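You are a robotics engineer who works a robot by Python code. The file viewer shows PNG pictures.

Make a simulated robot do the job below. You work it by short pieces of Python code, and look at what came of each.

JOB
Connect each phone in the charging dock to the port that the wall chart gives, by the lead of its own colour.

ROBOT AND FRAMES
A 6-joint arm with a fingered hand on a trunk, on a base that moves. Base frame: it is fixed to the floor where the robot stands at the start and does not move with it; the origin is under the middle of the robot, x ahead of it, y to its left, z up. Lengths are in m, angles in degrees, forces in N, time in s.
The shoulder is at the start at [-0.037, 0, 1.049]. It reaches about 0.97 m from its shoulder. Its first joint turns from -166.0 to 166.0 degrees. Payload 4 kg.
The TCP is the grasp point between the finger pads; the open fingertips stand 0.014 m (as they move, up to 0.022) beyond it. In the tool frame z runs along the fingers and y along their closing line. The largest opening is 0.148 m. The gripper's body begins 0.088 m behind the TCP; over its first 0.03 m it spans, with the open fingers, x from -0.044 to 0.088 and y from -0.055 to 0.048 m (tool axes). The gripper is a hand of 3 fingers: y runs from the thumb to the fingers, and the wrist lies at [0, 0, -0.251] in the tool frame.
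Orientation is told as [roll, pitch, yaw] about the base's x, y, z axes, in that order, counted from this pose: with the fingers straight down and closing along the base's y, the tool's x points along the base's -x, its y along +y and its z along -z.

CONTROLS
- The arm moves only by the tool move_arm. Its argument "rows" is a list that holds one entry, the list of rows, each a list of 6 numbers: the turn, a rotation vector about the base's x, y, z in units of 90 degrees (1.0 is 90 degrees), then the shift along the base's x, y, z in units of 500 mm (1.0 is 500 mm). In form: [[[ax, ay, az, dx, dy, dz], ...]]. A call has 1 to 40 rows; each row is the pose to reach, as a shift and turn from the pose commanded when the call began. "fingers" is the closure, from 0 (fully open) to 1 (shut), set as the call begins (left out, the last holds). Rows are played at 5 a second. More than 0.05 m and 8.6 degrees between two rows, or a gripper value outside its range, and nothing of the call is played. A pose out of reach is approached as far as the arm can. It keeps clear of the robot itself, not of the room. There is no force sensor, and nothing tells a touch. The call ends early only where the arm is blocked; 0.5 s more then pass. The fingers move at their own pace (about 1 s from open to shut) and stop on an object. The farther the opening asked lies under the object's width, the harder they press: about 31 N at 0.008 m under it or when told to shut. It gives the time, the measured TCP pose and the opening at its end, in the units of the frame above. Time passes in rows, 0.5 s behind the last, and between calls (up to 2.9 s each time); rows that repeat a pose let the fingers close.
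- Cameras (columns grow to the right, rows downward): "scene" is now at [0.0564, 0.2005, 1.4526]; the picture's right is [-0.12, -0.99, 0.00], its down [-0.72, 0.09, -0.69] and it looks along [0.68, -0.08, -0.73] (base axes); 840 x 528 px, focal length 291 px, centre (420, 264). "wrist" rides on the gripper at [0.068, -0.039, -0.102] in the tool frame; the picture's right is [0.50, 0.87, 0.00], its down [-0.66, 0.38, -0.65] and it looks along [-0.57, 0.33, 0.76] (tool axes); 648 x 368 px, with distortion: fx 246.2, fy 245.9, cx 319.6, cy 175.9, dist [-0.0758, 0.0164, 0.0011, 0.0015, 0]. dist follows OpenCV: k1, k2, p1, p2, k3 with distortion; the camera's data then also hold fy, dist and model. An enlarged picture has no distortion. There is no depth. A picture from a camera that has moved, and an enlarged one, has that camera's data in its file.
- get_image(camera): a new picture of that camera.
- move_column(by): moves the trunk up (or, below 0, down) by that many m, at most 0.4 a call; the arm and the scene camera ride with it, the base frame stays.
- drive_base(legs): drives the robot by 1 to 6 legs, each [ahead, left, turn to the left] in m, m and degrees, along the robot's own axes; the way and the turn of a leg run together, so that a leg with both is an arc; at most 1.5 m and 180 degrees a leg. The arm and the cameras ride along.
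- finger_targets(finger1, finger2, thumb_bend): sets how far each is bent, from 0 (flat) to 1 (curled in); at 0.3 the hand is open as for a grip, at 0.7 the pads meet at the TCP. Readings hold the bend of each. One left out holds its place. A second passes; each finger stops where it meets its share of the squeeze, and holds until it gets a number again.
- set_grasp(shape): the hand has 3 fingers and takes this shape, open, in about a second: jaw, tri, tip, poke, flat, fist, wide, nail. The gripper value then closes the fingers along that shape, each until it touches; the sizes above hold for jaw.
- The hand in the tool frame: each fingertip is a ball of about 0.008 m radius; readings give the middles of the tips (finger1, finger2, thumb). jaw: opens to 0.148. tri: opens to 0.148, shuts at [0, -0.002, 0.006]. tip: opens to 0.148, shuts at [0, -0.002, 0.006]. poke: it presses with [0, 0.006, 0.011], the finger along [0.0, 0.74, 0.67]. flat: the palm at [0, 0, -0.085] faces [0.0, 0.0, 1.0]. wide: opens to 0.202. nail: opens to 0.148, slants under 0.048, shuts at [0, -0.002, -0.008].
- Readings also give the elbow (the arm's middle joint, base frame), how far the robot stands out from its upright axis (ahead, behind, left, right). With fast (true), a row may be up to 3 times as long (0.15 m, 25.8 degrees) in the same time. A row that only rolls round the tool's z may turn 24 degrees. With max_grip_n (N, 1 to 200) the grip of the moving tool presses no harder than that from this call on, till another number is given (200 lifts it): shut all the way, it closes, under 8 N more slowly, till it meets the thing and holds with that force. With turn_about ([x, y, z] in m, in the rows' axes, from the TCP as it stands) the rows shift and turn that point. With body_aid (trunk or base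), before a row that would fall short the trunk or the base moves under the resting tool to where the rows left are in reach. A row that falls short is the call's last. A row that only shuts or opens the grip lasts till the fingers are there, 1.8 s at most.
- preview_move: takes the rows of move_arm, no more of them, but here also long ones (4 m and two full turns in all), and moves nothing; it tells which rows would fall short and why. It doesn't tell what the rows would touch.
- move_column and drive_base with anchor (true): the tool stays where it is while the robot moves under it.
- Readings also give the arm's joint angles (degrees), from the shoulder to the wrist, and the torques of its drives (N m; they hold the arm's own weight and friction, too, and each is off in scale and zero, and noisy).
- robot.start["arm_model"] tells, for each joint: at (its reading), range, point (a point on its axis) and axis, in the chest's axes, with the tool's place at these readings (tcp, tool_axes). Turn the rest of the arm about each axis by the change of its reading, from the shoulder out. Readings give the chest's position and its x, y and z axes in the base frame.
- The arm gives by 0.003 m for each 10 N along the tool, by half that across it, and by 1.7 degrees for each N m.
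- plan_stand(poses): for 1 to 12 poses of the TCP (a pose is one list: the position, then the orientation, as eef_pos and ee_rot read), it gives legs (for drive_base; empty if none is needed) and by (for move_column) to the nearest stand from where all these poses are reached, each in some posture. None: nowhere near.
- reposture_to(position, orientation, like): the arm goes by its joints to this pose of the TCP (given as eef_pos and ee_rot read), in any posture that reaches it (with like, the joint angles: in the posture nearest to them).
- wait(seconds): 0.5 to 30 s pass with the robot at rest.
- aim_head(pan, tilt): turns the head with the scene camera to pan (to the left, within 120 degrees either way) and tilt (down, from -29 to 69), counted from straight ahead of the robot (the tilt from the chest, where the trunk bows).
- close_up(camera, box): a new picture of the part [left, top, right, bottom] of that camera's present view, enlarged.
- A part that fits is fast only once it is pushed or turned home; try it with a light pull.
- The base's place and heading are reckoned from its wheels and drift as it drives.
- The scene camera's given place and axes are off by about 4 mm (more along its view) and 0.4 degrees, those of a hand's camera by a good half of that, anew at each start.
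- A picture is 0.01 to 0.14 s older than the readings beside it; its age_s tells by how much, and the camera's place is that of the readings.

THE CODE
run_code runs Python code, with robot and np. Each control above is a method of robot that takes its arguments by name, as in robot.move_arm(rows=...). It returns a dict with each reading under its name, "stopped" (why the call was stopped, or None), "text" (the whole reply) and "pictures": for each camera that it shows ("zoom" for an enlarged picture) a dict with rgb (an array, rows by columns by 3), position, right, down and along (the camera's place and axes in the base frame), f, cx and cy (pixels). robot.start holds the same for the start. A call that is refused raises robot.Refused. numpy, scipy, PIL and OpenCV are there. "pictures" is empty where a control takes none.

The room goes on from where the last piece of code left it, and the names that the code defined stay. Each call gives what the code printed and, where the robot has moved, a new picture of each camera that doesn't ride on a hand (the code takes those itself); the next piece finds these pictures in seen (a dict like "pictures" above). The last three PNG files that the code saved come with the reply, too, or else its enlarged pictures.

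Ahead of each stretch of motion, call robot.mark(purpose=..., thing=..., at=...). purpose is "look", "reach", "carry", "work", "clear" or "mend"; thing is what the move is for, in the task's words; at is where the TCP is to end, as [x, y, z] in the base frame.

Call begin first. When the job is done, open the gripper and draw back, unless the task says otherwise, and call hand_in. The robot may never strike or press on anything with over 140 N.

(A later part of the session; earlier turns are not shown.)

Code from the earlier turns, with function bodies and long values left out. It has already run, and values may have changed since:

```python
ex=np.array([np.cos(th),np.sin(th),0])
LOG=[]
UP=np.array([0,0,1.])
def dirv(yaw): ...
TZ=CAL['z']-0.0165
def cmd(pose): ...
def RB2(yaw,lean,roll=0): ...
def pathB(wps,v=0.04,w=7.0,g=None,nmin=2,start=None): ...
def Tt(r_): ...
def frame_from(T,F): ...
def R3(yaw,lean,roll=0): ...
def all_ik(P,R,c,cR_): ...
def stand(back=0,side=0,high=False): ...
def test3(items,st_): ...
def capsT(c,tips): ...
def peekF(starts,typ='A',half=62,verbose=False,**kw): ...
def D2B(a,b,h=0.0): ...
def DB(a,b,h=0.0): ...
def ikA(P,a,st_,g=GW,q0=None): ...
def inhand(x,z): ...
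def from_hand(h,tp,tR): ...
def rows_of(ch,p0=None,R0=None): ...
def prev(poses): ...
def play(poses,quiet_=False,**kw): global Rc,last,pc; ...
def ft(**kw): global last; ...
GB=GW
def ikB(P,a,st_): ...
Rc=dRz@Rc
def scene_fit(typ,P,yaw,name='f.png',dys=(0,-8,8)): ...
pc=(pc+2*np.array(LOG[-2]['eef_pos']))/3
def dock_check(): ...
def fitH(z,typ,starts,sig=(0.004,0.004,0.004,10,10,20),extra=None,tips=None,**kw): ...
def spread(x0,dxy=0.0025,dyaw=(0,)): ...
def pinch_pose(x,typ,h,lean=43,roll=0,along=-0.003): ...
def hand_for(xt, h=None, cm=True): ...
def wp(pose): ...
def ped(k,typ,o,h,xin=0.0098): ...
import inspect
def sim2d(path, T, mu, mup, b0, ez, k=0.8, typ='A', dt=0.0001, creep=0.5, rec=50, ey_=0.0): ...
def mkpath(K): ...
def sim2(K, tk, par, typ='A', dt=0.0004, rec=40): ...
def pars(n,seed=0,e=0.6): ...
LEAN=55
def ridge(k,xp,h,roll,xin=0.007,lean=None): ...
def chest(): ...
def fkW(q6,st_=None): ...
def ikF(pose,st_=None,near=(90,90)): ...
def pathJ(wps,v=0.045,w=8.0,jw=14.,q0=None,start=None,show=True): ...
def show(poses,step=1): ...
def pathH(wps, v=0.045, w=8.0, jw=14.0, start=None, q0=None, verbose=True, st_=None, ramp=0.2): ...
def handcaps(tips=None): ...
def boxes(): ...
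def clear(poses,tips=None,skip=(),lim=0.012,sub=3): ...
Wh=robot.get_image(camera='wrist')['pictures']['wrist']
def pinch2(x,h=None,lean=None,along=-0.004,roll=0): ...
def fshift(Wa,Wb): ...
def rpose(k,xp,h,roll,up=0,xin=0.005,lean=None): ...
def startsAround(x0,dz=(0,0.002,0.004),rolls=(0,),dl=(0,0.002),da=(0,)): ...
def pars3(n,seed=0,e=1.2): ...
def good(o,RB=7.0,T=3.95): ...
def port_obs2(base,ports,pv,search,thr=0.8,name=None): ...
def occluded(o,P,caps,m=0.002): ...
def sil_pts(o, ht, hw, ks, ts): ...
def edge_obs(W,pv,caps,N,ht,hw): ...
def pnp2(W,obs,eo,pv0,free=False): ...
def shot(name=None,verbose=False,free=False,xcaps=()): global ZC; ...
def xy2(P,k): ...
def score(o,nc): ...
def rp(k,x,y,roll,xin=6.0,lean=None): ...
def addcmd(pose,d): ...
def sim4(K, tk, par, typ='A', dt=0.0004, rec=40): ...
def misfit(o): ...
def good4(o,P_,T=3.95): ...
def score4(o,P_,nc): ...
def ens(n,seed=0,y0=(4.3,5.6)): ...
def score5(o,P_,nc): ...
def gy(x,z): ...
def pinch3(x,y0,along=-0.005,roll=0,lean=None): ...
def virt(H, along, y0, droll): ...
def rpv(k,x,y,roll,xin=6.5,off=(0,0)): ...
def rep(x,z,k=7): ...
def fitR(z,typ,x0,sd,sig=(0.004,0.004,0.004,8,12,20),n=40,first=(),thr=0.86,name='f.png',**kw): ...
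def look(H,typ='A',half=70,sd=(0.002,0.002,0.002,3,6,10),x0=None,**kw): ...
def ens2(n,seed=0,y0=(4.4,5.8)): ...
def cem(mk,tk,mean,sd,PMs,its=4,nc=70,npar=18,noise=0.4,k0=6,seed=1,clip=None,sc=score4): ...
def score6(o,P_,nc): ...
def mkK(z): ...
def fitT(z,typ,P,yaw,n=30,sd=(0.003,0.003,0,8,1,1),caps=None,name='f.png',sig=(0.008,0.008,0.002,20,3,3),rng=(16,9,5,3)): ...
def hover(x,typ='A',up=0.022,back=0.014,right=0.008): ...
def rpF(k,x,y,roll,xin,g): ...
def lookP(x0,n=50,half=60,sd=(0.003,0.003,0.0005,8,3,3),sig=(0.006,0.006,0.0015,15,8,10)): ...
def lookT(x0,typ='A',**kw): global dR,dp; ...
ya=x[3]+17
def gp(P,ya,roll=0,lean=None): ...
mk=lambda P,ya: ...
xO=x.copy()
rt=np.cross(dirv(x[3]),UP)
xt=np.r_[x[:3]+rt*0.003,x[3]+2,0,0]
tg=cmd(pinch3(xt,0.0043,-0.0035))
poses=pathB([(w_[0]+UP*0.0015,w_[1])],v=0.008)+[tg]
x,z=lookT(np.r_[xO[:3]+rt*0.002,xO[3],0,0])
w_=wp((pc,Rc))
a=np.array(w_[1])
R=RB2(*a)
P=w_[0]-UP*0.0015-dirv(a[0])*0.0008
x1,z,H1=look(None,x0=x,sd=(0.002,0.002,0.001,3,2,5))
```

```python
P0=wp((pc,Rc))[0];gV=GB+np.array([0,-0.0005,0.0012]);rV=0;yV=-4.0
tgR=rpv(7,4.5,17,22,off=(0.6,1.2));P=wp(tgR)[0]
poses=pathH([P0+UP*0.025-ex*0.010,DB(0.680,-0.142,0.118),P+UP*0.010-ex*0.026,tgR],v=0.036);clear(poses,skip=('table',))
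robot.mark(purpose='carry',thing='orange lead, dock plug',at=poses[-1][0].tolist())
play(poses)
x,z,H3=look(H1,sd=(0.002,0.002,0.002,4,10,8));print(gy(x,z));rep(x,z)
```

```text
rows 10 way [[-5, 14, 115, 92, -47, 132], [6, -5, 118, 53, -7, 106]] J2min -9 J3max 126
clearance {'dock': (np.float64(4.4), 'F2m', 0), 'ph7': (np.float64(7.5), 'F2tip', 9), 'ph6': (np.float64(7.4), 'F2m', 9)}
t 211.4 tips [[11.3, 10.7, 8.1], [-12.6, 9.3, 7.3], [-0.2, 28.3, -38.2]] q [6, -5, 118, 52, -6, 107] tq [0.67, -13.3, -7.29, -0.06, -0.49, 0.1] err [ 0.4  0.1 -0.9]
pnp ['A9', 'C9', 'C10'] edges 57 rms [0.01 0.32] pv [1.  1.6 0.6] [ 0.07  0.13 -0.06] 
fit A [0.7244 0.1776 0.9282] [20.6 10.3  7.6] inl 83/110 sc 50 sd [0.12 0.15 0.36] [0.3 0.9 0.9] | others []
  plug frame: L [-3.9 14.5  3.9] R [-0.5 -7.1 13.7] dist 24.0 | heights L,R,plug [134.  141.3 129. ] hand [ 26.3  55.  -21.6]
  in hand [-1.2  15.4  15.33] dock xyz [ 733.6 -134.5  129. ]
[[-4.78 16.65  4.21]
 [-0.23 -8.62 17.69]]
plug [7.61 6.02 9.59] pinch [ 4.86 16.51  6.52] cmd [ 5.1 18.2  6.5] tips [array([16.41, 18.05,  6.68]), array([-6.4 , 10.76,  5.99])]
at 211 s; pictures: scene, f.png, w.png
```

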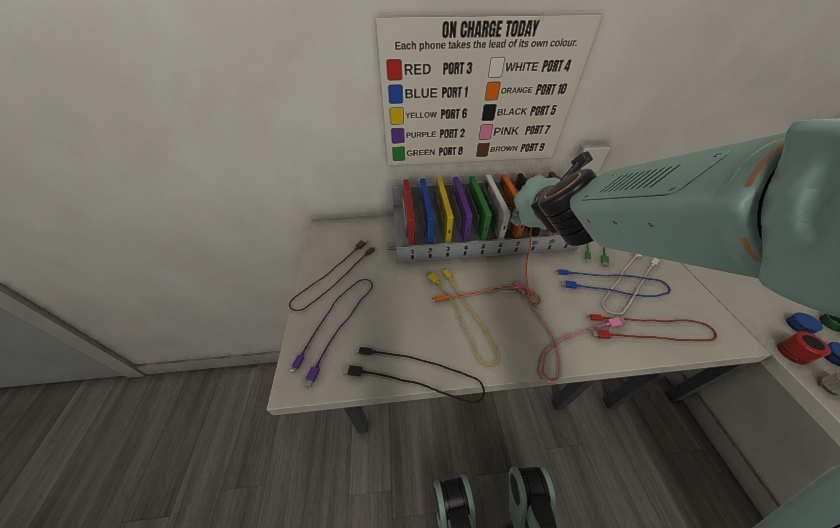

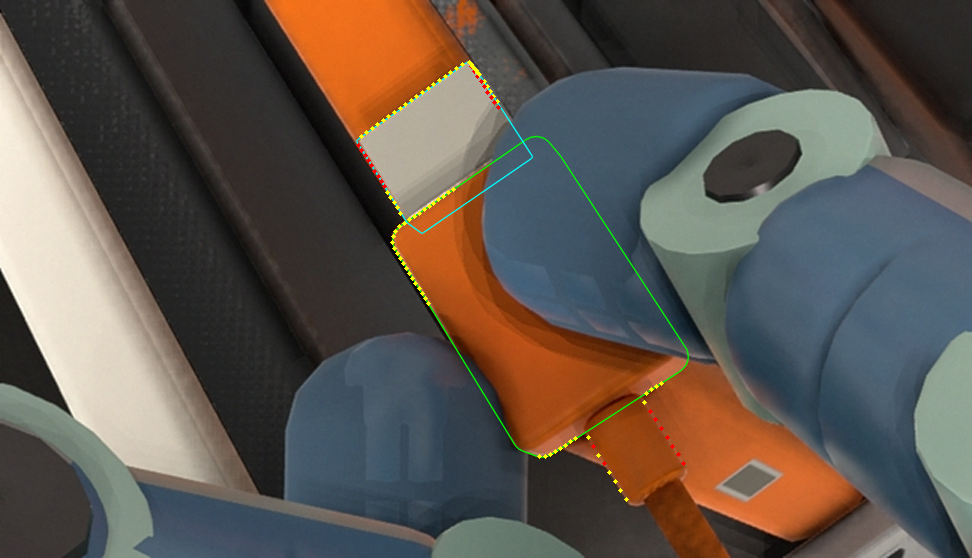

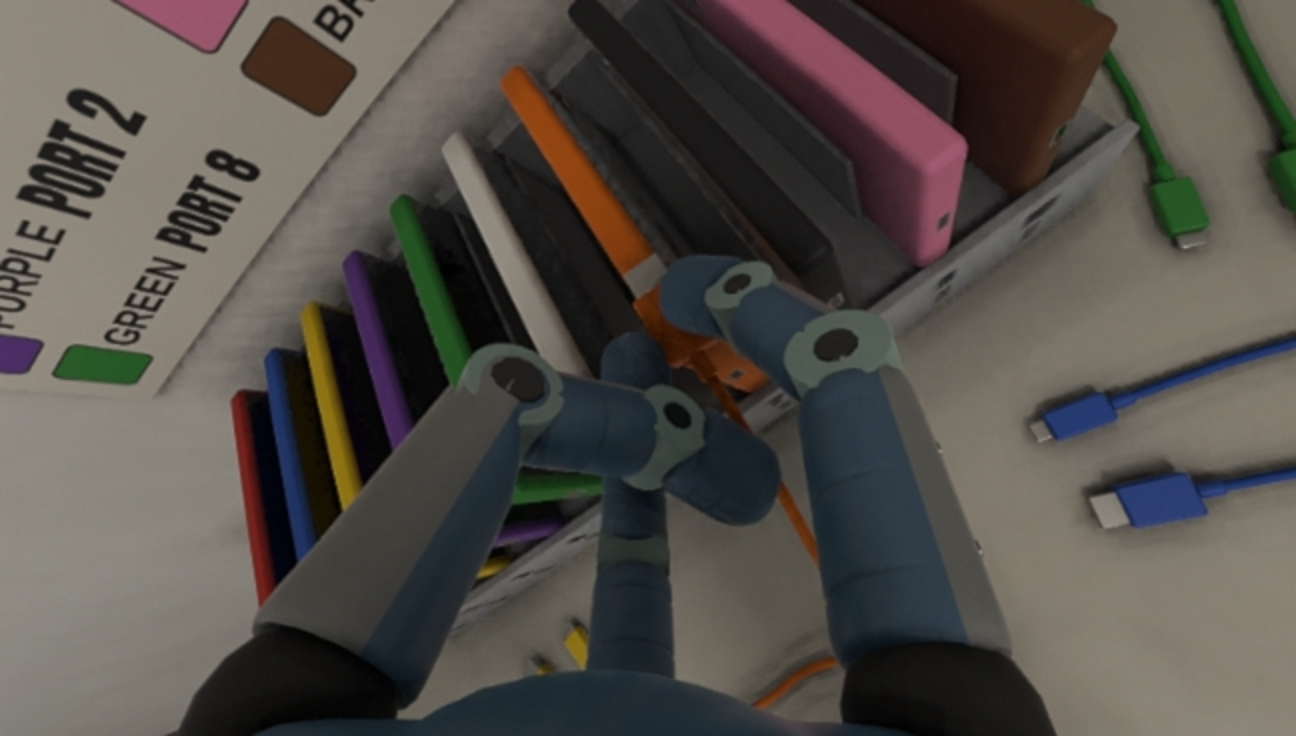

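```python
src=inspect.getsource(sim4).replace("def sim4(K,tk,par,typ='A',dt=4e-4,rec=40):","def sim6(K,tk,par,p0,th0,typ='A',dt=4e-4,rec=40,vL=0,vR=0,mun=0.3):")
src=src.replace("np.exp(1j*np.radians(y[:,2])),y[:,3],np.radians(y[:,2])","np.exp(1j*np.radians(y[:,2])),np.stack([-y[:,3]+1j*vL,y[:,4]+1j*vR]),np.radians(y[:,2])")
src=src.replace("p=c-1j*u*y0;th=ph0.copy()","p=p0+ey_+1j*ez;th=np.full(n,np.radians(th0))").replace("B=np.stack([c-u*hx,c+u*hx])","B=c+u*d0").replace("tg=c+sg*u*(d0/2-pre)","tg=c+u*d0")
src=src.replace("v+1j*ar*w-VB,0.3)","v+1j*ar*w-VB,mun)").replace("Nb[0],Nb[1],Rr","Nb[0]+N3[0],Nb[1]+N3[1],Rr")
exec(src)
def ens3(n,seed=0):
    g=np.random.default_rng(seed);X=g.uniform([0.5,0.3,4,-1.0,-1.2,0.6,0.7,0,0,0.3,0.4,6.6,0,0],[0.85,0.7,5,0.3,1.2,1.2,1.3,0.12,0,0.6,1.8,7.2,0,0],(n,14))
    an=np.radians(g.uniform(28,45,n));X[:,12]=9.3*np.sin(an);X[:,13]=9.3*np.cos(an);return X
vL,vR=-1.2,-2.8
def fromF1(bx,by,ph,dR_=11.3):
    u=np.exp(1j*np.radians(ph));c=bx+1j*by-u*(dR_+1j*vR);return c.real,c.imag
def fromNail(th,rho,ph):
    u=np.exp(1j*np.radians(ph));b=11.4-1j+rho*1j*np.exp(-1j*np.radians(th))-u*(-5.5-7.4j);return fromF1(b.real,b.imag,ph)
tk=np.array([0,0.3,0.45,0.65,0.85,1.05,1.25,1.35,1.6,2.0,2.05])
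def mkK(z):
    x1,y1,t2,r2,p2,t3,r3,p3,t4,r4,p4,xr=z
    a=fromF1(x1,y1,22);e=fromNail(t4,r4,p4)
    return [[*fromF1(16.4,18.6,22),22,12.6,11.3],[*a,22,12.6,11.3],[*a,22,17,11.3],[*fromNail(t2,r2,p2),p2,17,11.3],[*fromNail(t3,r3,p3),p3,17,11.3],[*fromNail((t3+t4)/2,(r3+r4)/2,(p3+p4)/2),(p3+p4)/2,17,11.3],[*e,p4,17,11.3],[*e,p4,17,11.3],[*e,p4,7,7.5],[e[0]+xr,e[1]+16,p4,7,7.5],[e[0]+xr,e[1]+17,p4,7,7.5]]
def run6(Z,P1,mun):
    P_=np.tile(P1,(len(Z),1));Kc=np.repeat(np.array([mkK(z_) for z_ in Z],float),len(P1),0);return sim6(Kc,tk,P_,7.6+5.6j,-5,vL=vL,vR=vR,mun=np.tile(mun,len(Z)),rec=41),P_
mean=np.array([13.6,13.8,20,5.9,14,45,5.9,2,85,5.9,-14,0.]);sd=np.array([1,1,8,1,6,8,1,6,10,1.2,6,2]);g_=np.random.default_rng(0)
for it in range(5):
    Z=mean+sd*g_.normal(size=(50,12));Z[0]=mean;P1=ens3(24,it);o,P_=run6(Z,P1,g_.uniform(0.15,0.45,24));s,gd,fl=score6(o,P_,50);i=np.argsort(-s)[:9]
    print(it,'mean',round(s[0],2),round(gd[0],2),round(fl[0],2),'best',np.round(Z[i[0]],1),round(s[i[0]],2),round(gd[i[0]],2),round(fl[i[0]],2))
    mean=Z[i].mean(0);sd=0.75*Z[i].std(0)+0.25*sd
print(np.round(mean,1),np.round(sd,1));j=i[0]*24;print(np.round(o[4:40:2,j],1));print(np.round(o[-1,j:j+10],1))
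```

```text
0 mean -6.5 0.0 1.0 best [ 15.2  12.7  22.9   6.3  11.8  49.7   4.5  14.7  71.6   7.  -20.7   2.3] -5.85 0.04 0.92
1 mean -6.23 0.0 0.96 best [15.3 11.8 17.2  5.2 10.2 37.8  6.5  4.8 85.4  6.3 -7.5 -2.1] -5.94 0.0 0.96
2 mean -6.5 0.0 1.0 best [ 14.9  11.1  19.5   4.6  15.9  42.9   8.    9.1  87.9   6.  -28.9  -0.4] -6.18 0.0 1.0
3 mean -6.17 0.0 1.0 best [ 15.4  10.3  15.    5.   14.4  42.4   7.3   9.9  88.    6.2 -10.4   1.6] -5.63 0.04 0.96
4 mean -6.08 0.0 1.0 best [ 14.5  10.2  11.8   5.4  11.1  39.5   5.6   7.5  79.1   7.2 -10.3   1.4] -5.98 0.0 1.0
[ 14.9  10.5  13.9   5.6  11.6  44.1   6.2   8.7  89.8   7.3 -14.5   0.3] [0.3 0.2 3.7 0.7 1.5 5.  0.9 2.4 5.6 0.5 4.5 0.8]
[[   0.2   20.3  -19.4  -83.7  -26.4  -25.6  -31.2   -2.1    0.     0.     0.     0.4   22. ]
 [   0.3   20.5  -40.6  -95.8  -40.3  -33.4  -49.9  -11.1    0.     0.     0.     0.3   22. ]
 [   0.4   20.6  -63.1 -100.   -58.2  -42.5  -71.2  -18.7    0.     0.     0.     0.    22. ]
 [   0.5   20.6  -86.1 -101.5  -79.9  -49.8  -93.6  -25.     0.     0.     0.     0.    20.8]
 [   0.6   20.6 -109.2 -102.  -107.   -56.1 -117.9  -29.9    0.     0.     0.     0.    13.9]
 [   0.7   20.6 -132.3 -102.1 -131.4  -60.7 -140.7  -33.9    0.     0.     0.     0.    10.1]
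 [   0.8   20.6 -155.5 -102.2 -154.5  -64.4 -163.   -37.3    0.     0.     0.     0.     8.6]
 [   0.9   20.6 -178.6 -102.2 -178.   -68.  -185.3  -40.6    0.     0.     0.     0.     6. ]
 [   1.    20.6 -201.8 -102.2 -202.2  -71.7 -207.3  -43.8    0.     0.     0.     0.     1.4]
 [   1.1   20.6 -224.9 -102.2 -226.4  -75.2 -229.1  -47.     0.     0.     0.     0.    -3.5]
 [   1.2   20.6 -248.1 -102.2 -250.3  -78.3 -250.3  -50.     0.     0.     0.     0.    -8.9]
 [   1.3   20.6 -271.2 -102.2 -273.2  -82.8 -272.5  -54.4    0.     0.     0.     0.   -10.3]
 [   1.4   20.6 -294.4 -102.2 -295.8  -87.  -295.1  -59.6    0.     0.     0.     0.   -10.3]
 [   1.5   20.6 -317.5 -102.2 -318.6  -86.8 -317.7  -66.4    0.     0.     0.     0.   -10.3]
 [   1.6   20.6 -340.7 -102.2 -341.4  -87.5 -340.3  -72.9    0.     0.     0.     0.   -10.3]
 [   1.7   20.6 -363.8 -102.2 -365.5  -92.5 -364.4  -78.     0.     0.     0.     0.   -10.3]
 [   1.8   20.6 -386.9 -102.2 -392.6  -98.  -391.5  -83.4    0.     0.     0.     0.   -10.3]
 [   1.9   20.6 -410.1 -102.2 -420.6 -103.5 -419.5  -89.     0.     0.     0.     0.   -10.3]]
[[   2.    20.6 -448.5 -102.2 -463.6 -112.6 -462.5  -98.     0.     0.     0.     0.   -10.3]
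 [   2.    35.4 -452.9  -66.7 -452.7  165.8 -443.4  177.     0.     0.     0.     0.   -10.3]
 [   2.    40.2 -457.4  -11.8 -129.8  469.3 -115.2  468.1    0.     0.     0.     0.   -10.3]
 [   2.    19.5  -32.2  -97.7  -58.7  -18.7  -56.5   -4.3    0.     0.     0.     0.   -10.3]
 [   2.    38.8 -454.7   -6.7  -86.1  476.4  -71.7  473.9    0.     0.     0.     0.   -10.3]
 [   2.    44.3 -456.6  -39.8 -338.   349.8 -324.6  355.5    0.     0.     0.     0.   -10.3]
 [   2.    18.9 -262.8  -96.4 -288.3  -42.7 -285.7  -28.3    0.     0.     0.     0.   -10.3]
 [   2.    20.5 -253.5 -106.8 -266.5  -92.8 -266.6  -78.2    0.     0.     0.     0.   -10.3]
 [   2.    35.1 -456.2  -34.3 -294.6  385.7 -280.7  390.1    0.     0.     0.     0.   -10.3]
 [   2.    38.  -457.7  -21.2 -203.   442.8 -188.5  443.9    0.     0.     0.     0.   -10.3]]
at 211 s; pictures: none, as the robot has not moved
```

```python
import time, inspect
from PIL import Image
w=robot.get_image(camera='wrist'); s=robot.get_image(camera='scene')
Image.fromarray(w['pictures']['wrist']['rgb']).resize((1296,736)).save('w.png')
Image.fromarray(s['pictures']['scene']['rgb']).resize((1680,1056)).save('s.png')
print(w['text'][:1500])
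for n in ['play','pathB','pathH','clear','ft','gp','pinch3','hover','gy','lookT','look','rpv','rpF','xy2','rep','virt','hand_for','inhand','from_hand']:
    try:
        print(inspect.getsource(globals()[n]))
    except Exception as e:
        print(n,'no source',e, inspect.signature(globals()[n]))
```

```text
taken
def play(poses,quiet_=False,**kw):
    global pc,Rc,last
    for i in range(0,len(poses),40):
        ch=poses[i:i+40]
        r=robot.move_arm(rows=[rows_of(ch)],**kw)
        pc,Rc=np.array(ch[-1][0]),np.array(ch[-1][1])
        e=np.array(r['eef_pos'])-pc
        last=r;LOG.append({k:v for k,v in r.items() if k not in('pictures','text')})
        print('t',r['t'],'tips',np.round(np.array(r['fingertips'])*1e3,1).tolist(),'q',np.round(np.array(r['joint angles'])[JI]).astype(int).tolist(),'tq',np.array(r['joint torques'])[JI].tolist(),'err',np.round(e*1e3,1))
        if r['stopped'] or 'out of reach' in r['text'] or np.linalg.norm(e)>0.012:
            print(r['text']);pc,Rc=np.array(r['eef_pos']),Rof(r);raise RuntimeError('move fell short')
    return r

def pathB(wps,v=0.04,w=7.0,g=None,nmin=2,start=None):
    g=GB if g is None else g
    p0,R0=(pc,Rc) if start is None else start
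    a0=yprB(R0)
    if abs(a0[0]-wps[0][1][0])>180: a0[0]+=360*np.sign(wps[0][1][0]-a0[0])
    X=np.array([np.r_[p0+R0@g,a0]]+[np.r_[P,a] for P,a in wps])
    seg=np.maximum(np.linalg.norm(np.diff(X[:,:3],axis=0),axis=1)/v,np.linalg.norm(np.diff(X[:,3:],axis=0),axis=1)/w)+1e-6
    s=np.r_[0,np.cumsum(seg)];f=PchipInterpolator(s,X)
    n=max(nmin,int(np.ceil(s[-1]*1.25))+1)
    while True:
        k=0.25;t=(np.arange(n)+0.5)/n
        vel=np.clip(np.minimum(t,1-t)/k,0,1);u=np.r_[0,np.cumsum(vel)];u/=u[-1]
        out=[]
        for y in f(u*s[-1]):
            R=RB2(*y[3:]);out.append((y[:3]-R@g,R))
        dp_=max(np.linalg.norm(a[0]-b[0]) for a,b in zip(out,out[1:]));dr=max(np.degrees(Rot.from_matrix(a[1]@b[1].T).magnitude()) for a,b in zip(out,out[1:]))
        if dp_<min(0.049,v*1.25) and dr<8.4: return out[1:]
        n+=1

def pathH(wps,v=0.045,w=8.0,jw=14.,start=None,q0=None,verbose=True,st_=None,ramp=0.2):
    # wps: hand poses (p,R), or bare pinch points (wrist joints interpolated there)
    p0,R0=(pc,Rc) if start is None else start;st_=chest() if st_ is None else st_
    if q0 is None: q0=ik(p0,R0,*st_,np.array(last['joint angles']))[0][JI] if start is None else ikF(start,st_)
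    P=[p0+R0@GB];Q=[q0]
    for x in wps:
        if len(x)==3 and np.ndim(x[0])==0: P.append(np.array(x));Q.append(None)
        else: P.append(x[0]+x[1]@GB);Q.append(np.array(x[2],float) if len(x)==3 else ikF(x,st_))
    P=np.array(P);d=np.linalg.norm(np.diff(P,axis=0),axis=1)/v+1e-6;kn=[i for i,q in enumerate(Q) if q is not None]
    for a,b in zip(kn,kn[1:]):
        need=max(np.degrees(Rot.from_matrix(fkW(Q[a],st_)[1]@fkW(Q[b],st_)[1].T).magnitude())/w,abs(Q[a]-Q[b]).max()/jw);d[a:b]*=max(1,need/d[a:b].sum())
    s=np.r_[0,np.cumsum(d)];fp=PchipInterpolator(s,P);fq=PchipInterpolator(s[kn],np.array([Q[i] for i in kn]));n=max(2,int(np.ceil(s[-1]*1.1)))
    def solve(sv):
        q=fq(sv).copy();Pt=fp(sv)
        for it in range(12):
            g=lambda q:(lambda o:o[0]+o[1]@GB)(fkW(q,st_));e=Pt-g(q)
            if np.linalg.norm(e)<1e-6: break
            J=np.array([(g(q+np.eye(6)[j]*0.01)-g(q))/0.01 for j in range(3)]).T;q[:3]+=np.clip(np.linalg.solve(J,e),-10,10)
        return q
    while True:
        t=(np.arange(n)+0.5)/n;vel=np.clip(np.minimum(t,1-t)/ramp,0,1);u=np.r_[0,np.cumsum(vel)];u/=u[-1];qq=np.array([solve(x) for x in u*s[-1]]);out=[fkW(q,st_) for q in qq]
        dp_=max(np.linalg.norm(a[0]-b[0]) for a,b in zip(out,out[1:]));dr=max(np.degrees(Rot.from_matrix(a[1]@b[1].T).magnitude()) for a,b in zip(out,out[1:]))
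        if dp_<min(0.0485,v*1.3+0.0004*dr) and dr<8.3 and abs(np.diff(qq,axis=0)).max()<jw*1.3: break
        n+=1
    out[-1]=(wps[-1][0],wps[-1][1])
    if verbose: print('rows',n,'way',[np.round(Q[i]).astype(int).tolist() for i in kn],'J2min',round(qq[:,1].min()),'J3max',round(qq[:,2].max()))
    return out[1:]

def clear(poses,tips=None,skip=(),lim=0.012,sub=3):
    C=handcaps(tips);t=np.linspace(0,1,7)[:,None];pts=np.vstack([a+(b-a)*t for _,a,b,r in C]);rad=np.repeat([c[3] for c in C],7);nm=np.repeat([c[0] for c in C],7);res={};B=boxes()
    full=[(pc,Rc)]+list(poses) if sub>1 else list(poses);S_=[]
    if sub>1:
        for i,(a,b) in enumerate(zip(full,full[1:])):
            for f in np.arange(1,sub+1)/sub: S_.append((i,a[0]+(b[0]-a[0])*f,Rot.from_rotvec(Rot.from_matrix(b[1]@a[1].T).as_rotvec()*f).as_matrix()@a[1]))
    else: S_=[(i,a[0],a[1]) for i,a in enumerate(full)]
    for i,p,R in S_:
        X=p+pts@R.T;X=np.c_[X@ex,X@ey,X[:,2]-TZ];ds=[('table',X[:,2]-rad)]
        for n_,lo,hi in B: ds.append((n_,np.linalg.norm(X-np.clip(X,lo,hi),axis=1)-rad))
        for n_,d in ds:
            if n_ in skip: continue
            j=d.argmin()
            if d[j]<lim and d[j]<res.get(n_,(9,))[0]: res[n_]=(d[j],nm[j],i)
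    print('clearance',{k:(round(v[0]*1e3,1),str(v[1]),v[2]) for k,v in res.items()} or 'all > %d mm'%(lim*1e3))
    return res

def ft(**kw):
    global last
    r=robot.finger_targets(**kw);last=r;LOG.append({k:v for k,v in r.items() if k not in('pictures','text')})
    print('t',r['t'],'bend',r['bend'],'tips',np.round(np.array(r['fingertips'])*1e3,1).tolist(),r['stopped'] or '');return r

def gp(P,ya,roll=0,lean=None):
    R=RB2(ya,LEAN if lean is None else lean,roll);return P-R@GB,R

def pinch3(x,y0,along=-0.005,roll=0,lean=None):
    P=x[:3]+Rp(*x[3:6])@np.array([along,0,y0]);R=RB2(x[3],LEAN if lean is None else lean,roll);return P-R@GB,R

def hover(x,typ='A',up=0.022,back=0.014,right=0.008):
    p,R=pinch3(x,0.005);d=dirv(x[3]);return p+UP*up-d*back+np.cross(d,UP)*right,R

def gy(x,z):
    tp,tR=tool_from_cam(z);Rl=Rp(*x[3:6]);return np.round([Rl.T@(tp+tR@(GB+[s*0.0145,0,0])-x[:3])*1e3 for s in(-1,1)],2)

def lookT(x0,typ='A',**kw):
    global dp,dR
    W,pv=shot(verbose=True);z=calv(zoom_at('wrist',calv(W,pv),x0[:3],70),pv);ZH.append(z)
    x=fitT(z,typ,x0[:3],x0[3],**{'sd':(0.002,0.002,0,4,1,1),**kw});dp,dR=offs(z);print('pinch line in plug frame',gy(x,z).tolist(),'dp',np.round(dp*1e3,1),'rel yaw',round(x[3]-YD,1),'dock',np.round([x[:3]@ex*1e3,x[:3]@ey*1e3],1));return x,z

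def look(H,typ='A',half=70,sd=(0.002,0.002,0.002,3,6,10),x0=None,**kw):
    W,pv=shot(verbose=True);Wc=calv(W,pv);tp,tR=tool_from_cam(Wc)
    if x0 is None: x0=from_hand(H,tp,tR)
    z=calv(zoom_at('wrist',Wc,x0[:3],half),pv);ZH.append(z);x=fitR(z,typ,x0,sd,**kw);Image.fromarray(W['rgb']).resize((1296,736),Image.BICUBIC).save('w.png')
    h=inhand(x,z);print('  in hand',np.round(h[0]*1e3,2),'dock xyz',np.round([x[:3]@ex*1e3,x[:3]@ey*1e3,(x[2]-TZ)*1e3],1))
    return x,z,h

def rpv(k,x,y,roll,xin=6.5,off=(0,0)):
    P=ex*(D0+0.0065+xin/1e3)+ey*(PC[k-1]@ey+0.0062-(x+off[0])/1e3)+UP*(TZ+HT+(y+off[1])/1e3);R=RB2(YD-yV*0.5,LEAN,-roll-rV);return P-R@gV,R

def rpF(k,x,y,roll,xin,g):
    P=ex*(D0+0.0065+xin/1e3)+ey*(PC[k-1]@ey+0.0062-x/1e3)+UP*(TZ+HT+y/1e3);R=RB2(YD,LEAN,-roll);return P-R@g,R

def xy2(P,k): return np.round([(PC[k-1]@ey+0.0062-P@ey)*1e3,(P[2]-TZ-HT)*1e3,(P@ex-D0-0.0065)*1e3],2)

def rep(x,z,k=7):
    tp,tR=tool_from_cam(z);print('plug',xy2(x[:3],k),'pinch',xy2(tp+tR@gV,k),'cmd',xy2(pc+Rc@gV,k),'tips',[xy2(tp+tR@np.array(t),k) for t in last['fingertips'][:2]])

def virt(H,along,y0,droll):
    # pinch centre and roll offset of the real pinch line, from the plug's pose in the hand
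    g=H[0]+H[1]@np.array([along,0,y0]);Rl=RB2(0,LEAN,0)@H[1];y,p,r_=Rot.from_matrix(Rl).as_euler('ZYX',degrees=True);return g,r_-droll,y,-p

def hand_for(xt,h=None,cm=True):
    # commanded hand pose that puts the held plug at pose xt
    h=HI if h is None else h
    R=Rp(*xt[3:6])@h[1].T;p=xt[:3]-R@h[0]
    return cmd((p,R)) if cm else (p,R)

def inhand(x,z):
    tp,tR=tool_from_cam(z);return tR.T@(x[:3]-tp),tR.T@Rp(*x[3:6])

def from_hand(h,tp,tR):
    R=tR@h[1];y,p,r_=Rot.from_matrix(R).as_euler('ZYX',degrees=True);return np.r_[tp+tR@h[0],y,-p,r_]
at 211 s; pictures: w.png, s.png
```

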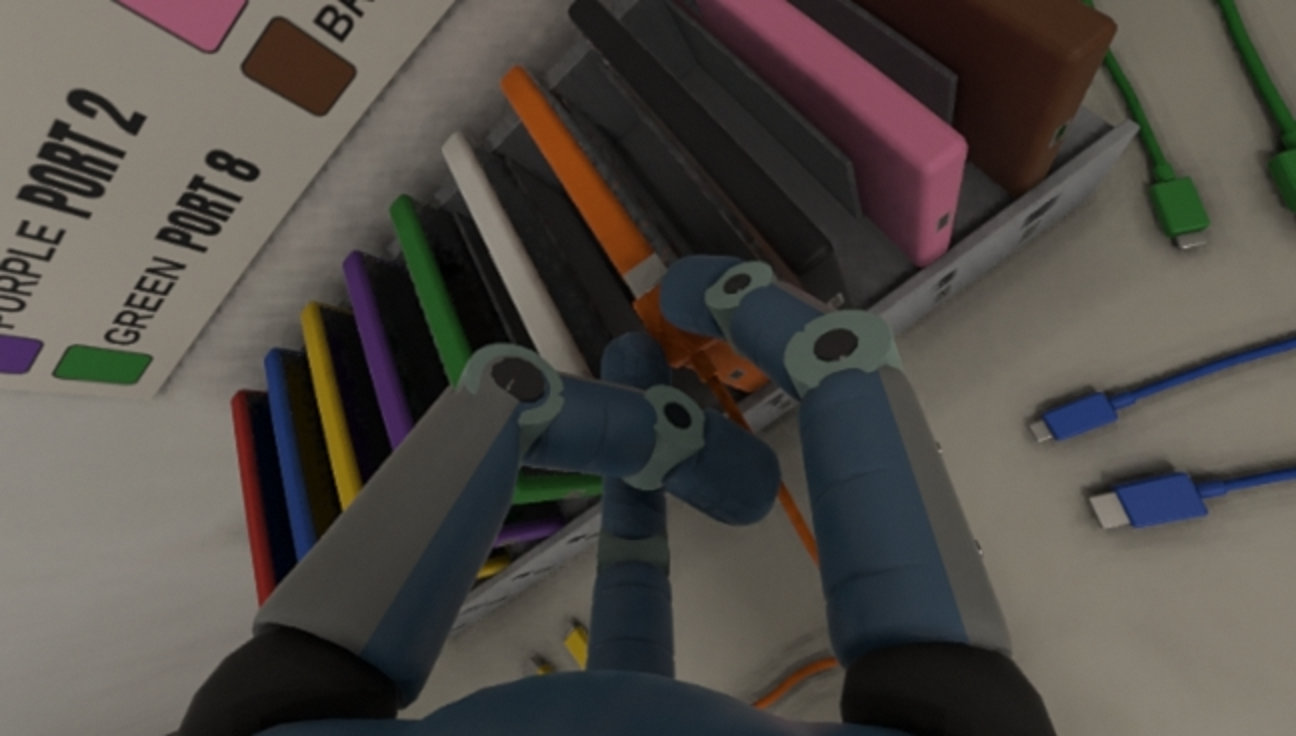

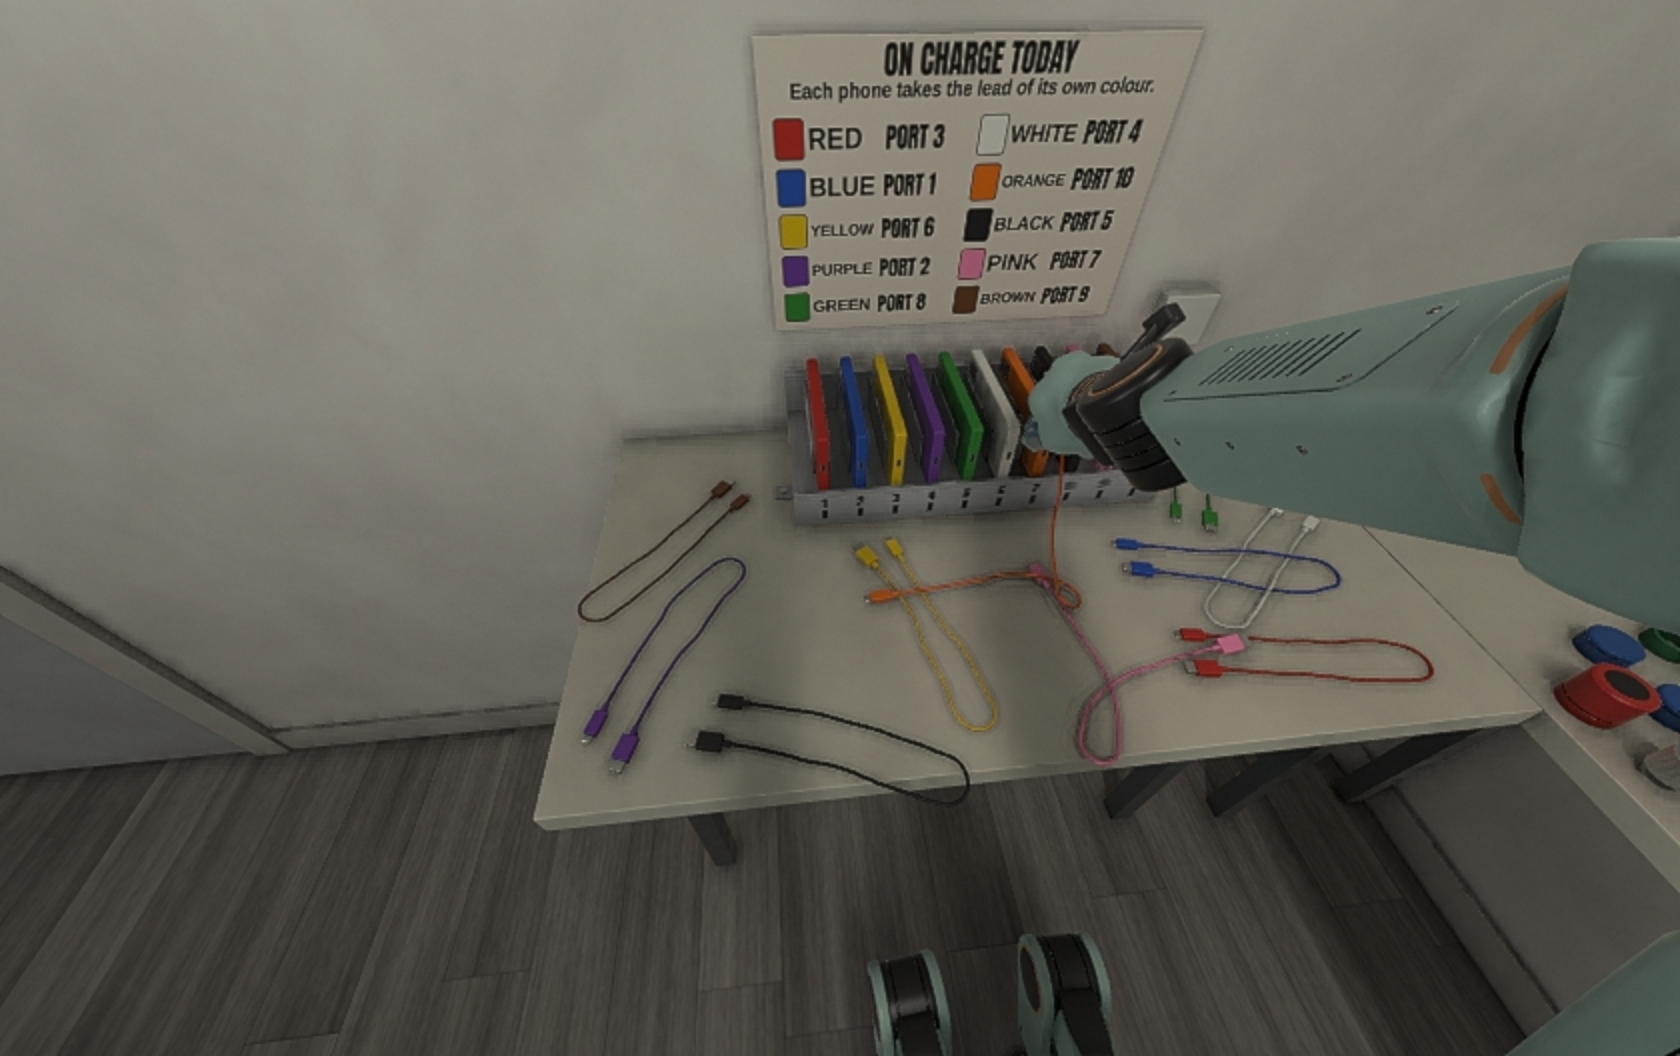

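```python
import linecache
fn=play.__code__.co_filename
keys=[k for k in linecache.cache if k.startswith(fn[:5])]
for i,l in enumerate(LOG):
    print(i,l.get('t'),l.get('shape',l.get('grasp','')),'bend',l.get('bend'),'tips',np.round(np.array(l['fingertips'])*1e3,1).tolist(),'z',round((l['eef_pos'][2]-TZ)*1e3,1),np.round(l['ee_rot']).astype(int).tolist())
print(LOG[-1].keys())
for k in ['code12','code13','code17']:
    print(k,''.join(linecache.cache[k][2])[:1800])
```

```text
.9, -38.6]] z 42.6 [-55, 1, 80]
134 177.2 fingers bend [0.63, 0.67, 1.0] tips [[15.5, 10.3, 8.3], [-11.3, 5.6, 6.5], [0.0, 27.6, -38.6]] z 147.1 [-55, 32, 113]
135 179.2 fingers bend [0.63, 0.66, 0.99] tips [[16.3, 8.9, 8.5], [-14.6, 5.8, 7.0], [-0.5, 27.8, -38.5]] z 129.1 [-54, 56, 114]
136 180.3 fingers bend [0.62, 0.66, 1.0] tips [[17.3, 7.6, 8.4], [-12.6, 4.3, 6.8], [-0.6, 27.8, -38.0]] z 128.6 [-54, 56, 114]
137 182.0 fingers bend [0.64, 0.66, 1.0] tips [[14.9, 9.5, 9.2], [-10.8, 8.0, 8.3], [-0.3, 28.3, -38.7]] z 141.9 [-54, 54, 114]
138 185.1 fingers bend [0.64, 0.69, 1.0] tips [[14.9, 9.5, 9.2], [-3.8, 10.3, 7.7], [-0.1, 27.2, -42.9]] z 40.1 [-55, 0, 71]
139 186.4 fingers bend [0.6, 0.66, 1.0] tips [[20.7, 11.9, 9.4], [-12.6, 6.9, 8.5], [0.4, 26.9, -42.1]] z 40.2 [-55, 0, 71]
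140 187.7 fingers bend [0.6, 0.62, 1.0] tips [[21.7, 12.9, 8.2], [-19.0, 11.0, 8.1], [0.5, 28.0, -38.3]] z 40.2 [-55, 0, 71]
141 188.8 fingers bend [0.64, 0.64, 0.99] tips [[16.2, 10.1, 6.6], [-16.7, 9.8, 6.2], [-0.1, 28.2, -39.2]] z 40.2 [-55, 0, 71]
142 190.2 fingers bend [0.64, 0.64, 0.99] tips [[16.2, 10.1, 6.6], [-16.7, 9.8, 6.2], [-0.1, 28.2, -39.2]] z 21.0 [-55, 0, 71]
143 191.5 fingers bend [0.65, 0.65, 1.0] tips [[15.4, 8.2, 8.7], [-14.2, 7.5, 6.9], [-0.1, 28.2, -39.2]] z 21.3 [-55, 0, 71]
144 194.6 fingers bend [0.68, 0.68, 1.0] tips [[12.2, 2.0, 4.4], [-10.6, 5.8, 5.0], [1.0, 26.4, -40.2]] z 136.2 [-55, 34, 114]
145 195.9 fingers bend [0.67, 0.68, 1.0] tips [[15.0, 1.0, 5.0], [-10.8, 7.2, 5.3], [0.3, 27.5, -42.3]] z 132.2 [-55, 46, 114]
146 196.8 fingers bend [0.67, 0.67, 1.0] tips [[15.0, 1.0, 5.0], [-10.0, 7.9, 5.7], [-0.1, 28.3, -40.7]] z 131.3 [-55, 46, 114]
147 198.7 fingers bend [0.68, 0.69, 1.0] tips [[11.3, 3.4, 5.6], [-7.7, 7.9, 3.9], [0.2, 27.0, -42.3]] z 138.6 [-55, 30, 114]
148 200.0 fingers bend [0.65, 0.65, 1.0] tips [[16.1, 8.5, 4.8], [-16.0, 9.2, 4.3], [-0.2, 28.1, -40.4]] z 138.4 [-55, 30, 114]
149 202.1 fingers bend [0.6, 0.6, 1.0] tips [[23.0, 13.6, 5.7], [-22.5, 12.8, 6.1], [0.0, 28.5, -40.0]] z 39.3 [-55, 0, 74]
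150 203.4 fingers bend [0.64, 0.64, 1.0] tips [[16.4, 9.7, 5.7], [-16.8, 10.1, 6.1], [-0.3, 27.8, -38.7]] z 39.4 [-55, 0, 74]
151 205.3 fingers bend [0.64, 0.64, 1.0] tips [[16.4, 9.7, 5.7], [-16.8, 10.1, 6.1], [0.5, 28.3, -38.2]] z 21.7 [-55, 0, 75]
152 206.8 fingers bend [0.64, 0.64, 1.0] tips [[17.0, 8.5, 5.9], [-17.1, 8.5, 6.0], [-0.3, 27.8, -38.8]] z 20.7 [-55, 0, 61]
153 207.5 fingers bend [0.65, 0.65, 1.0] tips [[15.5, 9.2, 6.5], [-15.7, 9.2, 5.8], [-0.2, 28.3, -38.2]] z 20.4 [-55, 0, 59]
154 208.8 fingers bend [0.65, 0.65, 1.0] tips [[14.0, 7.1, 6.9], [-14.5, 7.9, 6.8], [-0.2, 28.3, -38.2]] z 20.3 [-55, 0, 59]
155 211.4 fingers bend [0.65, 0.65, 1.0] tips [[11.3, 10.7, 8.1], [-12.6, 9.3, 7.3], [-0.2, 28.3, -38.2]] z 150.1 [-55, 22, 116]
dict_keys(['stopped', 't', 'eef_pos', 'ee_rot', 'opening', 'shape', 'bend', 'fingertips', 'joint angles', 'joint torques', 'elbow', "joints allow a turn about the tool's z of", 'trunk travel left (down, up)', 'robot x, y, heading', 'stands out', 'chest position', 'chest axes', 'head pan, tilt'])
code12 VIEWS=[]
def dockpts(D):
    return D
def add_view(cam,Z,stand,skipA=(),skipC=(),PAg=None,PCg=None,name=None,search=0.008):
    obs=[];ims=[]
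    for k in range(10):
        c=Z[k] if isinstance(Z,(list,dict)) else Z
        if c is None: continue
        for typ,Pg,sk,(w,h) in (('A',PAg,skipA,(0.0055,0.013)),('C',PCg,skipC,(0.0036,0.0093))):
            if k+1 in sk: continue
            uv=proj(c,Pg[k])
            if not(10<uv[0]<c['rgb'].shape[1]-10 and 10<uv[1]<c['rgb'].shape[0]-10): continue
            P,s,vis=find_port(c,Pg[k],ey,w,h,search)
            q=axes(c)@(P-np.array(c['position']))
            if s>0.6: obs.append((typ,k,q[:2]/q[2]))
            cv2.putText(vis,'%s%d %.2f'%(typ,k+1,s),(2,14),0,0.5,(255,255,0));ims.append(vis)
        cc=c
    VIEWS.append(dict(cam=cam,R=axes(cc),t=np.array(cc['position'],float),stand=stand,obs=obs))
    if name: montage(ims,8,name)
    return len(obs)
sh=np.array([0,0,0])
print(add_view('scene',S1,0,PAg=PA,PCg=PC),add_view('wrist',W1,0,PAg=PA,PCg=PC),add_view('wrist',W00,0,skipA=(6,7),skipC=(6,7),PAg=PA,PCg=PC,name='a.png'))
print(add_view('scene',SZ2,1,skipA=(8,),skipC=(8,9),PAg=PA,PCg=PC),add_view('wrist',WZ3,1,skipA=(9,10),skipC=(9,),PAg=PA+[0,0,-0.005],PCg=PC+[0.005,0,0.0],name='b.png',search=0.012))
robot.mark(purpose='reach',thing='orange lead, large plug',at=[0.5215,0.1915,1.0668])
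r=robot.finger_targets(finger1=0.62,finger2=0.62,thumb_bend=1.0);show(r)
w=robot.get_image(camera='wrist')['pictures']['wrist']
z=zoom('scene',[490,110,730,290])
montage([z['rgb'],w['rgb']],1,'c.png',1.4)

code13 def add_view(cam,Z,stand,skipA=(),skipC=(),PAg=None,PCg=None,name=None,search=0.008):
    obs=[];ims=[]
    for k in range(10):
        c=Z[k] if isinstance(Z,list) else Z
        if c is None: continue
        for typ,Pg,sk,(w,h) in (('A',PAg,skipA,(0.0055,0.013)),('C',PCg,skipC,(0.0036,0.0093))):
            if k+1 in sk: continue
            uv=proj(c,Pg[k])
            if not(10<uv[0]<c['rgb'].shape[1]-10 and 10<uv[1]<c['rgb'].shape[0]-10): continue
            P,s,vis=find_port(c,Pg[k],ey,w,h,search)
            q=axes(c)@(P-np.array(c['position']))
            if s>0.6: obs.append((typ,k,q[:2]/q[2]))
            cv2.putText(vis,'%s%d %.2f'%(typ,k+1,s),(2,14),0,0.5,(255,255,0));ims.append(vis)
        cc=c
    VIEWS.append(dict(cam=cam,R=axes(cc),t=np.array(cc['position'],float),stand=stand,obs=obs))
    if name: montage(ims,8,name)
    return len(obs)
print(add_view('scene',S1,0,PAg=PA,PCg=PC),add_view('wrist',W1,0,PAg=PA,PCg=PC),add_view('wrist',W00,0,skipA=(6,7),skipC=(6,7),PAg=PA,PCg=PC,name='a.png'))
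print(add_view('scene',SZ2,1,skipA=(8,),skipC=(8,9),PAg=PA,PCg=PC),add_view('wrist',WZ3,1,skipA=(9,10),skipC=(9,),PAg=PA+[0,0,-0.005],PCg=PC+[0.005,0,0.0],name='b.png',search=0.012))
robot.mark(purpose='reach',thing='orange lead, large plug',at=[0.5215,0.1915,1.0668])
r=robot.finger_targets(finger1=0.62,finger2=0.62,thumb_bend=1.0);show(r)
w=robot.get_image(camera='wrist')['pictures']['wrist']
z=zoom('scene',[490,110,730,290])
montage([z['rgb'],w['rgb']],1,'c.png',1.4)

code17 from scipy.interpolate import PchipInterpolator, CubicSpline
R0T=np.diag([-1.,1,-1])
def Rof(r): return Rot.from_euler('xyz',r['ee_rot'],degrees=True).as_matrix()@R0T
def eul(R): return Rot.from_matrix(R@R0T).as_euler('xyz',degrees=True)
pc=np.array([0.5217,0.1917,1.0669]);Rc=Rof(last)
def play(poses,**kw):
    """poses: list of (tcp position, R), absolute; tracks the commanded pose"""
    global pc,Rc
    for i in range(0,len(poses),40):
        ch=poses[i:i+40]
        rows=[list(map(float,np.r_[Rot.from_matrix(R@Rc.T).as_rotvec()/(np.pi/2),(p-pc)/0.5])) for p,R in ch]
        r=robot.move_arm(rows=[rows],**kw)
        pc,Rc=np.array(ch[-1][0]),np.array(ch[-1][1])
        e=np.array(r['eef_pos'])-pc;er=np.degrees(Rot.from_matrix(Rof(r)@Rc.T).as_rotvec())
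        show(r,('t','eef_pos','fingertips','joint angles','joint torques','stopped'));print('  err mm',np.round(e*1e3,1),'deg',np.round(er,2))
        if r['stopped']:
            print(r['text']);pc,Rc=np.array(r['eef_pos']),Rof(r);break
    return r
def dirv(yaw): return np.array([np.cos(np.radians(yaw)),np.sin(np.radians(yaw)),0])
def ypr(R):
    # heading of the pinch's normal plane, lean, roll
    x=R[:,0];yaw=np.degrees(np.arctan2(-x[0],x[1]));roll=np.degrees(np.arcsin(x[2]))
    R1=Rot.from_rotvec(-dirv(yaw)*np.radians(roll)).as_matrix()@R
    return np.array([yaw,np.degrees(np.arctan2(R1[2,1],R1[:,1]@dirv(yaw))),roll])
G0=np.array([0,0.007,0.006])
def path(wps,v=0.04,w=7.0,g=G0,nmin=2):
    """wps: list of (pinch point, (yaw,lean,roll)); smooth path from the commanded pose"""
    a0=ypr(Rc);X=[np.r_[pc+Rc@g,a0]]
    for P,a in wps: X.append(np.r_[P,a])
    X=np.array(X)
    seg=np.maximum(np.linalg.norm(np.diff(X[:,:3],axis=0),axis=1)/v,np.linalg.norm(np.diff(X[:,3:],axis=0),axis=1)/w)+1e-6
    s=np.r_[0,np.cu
at 211 s; pictures: none, as the robot has not moved
```

```python
for i,l in enumerate(LOG[:100]):
    if i%2==0 or l.get('shape')!=LOG[i-1].get('shape'):
        print(i,l.get('t'),l.get('shape'),l.get('bend'),np.round(np.array(l['fingertips'])*1e3).astype(int).tolist(),round((l['eef_pos'][2]-TZ)*1e3),np.round(l['ee_rot']).astype(int).tolist())
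print(sorted(int(k[4:]) for k in keys))
```

```text
0 2.4 jaw [0.3, 0.3, 0.3] [[71, 41, 6], [-71, 41, 7], [0, -82, 6]] 269 [0, 0, 0]
2 5.5 fingers [0.6, 0.6, 0.73] [[22, 13, 8], [-22, 13, 8], [1, 6, -10]] 268 [0, 0, 25]
4 7.1 fingers [0.64, 0.64, 1.0] [[17, 10, 7], [-17, 10, 6], [1, 28, -39]] 268 [0, 0, 25]
6 14.1 fingers [0.64, 0.64, 1.0] [[16, 9, 6], [-16, 10, 6], [0, 28, -39]] 16 [27, 0, -69]
8 17.4 fingers [0.64, 0.64, 0.99] [[17, 11, 6], [-16, 10, 6], [0, 28, -39]] 16 [27, 0, -69]
10 19.0 fingers [0.64, 0.64, 1.0] [[17, 10, 6], [-16, 10, 6], [0, 28, -39]] 15 [27, 0, -69]
12 21.7 fingers [0.64, 0.63, 1.0] [[17, 9, 6], [-19, 9, 4], [0, 28, -39]] 18 [28, 0, -71]
14 24.8 fingers [0.64, 0.64, 1.0] [[16, 10, 6], [-18, 10, 6], [0, 28, -39]] 22 [27, -4, -74]
16 26.8 fingers [0.6, 0.64, 1.0] [[27, 6, 4], [-18, 10, 6], [0, 28, -39]] 17 [27, -4, -74]
18 29.4 fingers [0.51, 0.64, 1.0] [[37, 22, 6], [-18, 10, 6], [0, 28, -39]] 39 [8, 0, -74]
20 31.2 fingers [0.04, 0.64, 1.0] [[96, 55, -12], [-18, 10, 6], [0, 28, -39]] 39 [8, 0, -74]
22 33.3 fingers [0.3, 0.64, 0.99] [[71, 41, 6], [-18, 10, 6], [0, 28, -39]] 40 [0, -4, -74]
24 35.4 fingers [0.29, 0.64, 0.99] [[72, 43, 6], [-18, 10, 6], [0, 28, -39]] 28 [0, -4, -74]
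26 37.2 fingers [0.29, 0.64, 1.0] [[72, 42, 6], [-18, 10, 6], [0, 28, -39]] 24 [0, -4, -74]
28 38.2 fingers [0.29, 0.64, 0.99] [[72, 42, 6], [-18, 10, 6], [0, 28, -39]] 24 [0, -4, -74]
30 41.8 fingers [0.29, 0.64, 1.0] [[72, 43, 6], [-18, 10, 6], [0, 28, -39]] 26 [0, -4, -76]
32 44.0 fingers [0.3, 0.64, 1.0] [[70, 42, 6], [-18, 10, 6], [0, 28, -39]] 25 [0, -4, -76]
34 45.6 fingers [0.3, 0.64, 1.0] [[72, 41, 6], [-18, 10, 6], [0, 28, -39]] 51 [0, 0, -74]
35 46.5 nail [0.3, 0.31, 0.34] [[72, 41, 6], [-69, 40, 7], [0, -76, 7]] 51 [0, 0, -74]
36 48.1 nail [0.55, 0.56, 0.47] [[32, 19, -2], [-32, 18, 0], [0, -51, 6]] 45 [0, 0, -74]
38 50.6 fingers [0.62, 0.62, 0.01] [[20, 11, 6], [-19, 11, 6], [0, -111, -13]] 46 [0, 0, -74]
40 52.6 fingers [0.62, 0.62, 0.0] [[20, 12, 6], [-19, 11, 6], [0, -112, -16]] 36 [10, 0, -74]
42 55.3 fingers [0.62, 0.62, 0.24] [[20, 12, 6], [-19, 11, 6], [0, -110, -12]] 17 [8, 0, -73]
44 56.8 fingers [0.62, 0.62, 0.24] [[20, 12, 6], [-19, 11, 6], [0, -110, -12]] 17 [8, 0, -73]
46 58.4 fingers [0.6, 0.6, 0.24] [[23, 14, 6], [-23, 13, 6], [0, -110, -12]] 23 [10, 0, -72]
48 60.0 fingers [0.6, 0.6, 0.23] [[23, 14, 6], [-23, 13, 6], [0, -112, -13]] 16 [10, 0, -72]
50 61.9 fingers [0.6, 0.6, 0.22] [[23, 14, 6], [-23, 13, 6], [0, -112, -14]] 19 [11, 0, -72]
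52 63.9 fingers [0.6, 0.6, 0.24] [[23, 14, 6], [-23, 13, 6], [0, -111, -13]] 36 [13, 0, -73]
53 66.2 nail [0.6, 0.6, 0.49] [[27, 17, -7], [-28, 16, -8], [0, -34, -7]] 36 [13, 0, -73]
54 67.2 nail [0.6, 0.6, 0.48] [[27, 17, -7], [-28, 16, -8], [0, -34, -7]] 36 [13, 0, -73]
55 68.5 fingers [0.61, 0.6, 0.45] [[22, 13, 4], [-23, 13, 5], [0, -32, -7]] 36 [13, 0, -73]
56 69.5 fingers [0.6, 0.6, 0.43] [[23, 14, 6], [-23, 13, 6], [0, -33, -8]] 17 [19, 0, -69]
58 71.3 fingers [0.6, 0.6, 0.43] [[23, 14, 6], [-23, 13, 6], [0, -32, -8]] 17 [21, 0, -69]
60 73.7 fingers [0.6, 0.6, 0.43] [[23, 14, 6], [-23, 13, 6], [0, -33, -7]] 35 [0, 0, -77]
62 75.9 fingers [0.6, 0.6, 0.53] [[23, 14, 6], [-23, 13, 6], [-1, -39, 6]] 18 [0, 0, -71]
64 77.2 fingers [0.6, 0.6, 0.53] [[23, 14, 6], [-23, 13, 6], [-1, -39, 6]] 18 [0, 0, -71]
66 80.5 fingers [0.64, 0.6, 1.0] [[16, 9, 6], [-23, 13, 6], [1, 29, -35]] 34 [12, 8, -70]
68 83.8 fingers [0.64, 0.64, 1.0] [[16, 9, 6], [-17, 10, 7], [0, 28, -38]] 18 [12, 7, -66]
70 87.1 fingers [0.64, 0.64, 1.0] [[16, 10, 6], [-17, 10, 6], [0, 28, -38]] 17 [12, 4, -66]
72 88.9 fingers [0.64, 0.64, 1.0] [[16, 11, 6], [-17, 10, 6], [0, 28, -38]] 18 [12, 3, -67]
74 93.5 fingers [0.56, 0.56, 0.6] [[29, 18, 6], [-30, 18, 6], [-1, -21, 2]] 59 [20, 30, -129]
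76 95.7 fingers [1.0, 0.65, 0.66] [[-18, -10, -46], [-15, 8, 6], [0, -10, -1]] 59 [20, 30, -129]
78 97.5 fingers [1.0, 0.65, 0.62] [[-18, -10, -46], [-15, 8, 6], [0, -19, 0]] 59 [20, 30, -129]
80 99.3 fingers [1.0, 0.65, 0.65] [[-18, -10, -46], [-15, 8, 6], [-1, -11, 0]] 59 [20, 30, -129]
82 101.5 fingers [0.75, 0.61, 0.57] [[2, 2, -4], [-22, 13, 6], [0, -25, 0]] 59 [20, 30, -129]
84 103.7 fingers [1.0, 0.65, 0.66] [[-18, -10, -46], [-15, 9, 6], [0, -11, 0]] 59 [20, 30, -129]
86 106.2 fingers [1.0, 0.63, 0.66] [[-18, -10, -46], [-18, 10, 7], [0, -11, 0]] 23 [27, 24, -121]
88 108.6 fingers [1.0, 0.63, 0.66] [[-18, -10, -46], [-18, 10, 7], [0, -9, -2]] 19 [29, 22, -120]
90 112.0 fingers [1.0, 0.63, 0.66] [[-18, -10, -46], [-18, 10, 7], [0, -11, 0]] 27 [28, 15, -120]
92 114.0 fingers [1.0, 0.65, 0.63] [[-18, -10, -46], [-14, 9, 6], [0, -16, 0]] 19 [28, 15, -119]
94 116.7 fingers [1.0, 0.65, 0.58] [[-18, -10, -46], [-15, 9, 6], [0, -24, -3]] 19 [26, 17, -120]
96 119.1 fingers [1.0, 0.65, 0.58] [[-18, -10, -46], [-16, 8, 6], [0, -24, -1]] 20 [23, 15, -119]
98 120.3 fingers [1.0, 0.65, 0.58] [[-18, -10, -46], [-14, 9, 6], [0, -24, -1]] 19 [23, 15, -119]
[1, 10, 11, 12, 13, 14, 15, 16, 17, 18, 19, 100, 101, 102, 103, 104, 105, 106, 107, 108, 109, 110, 111, 112, 113, 114, 115, 116, 117, 118, 119, 120, 121, 122, 123, 124, 125, 126, 127, 128, 129, 130, 131, 132, 133, 134, 135, 136, 137, 138, 139, 140, 141, 142, 143, 144, 145, 146, 147, 148, 149, 150, 151, 152, 153, 154, 155, 156, 157, 158, 159, 160, 161, 162, 163, 164, 165, 166, 167, 168, 169, 170, 171, 172, 173, 174, 175, 176, 177, 178, 179]
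at 211 s; pictures: none, as the robot has not moved
```

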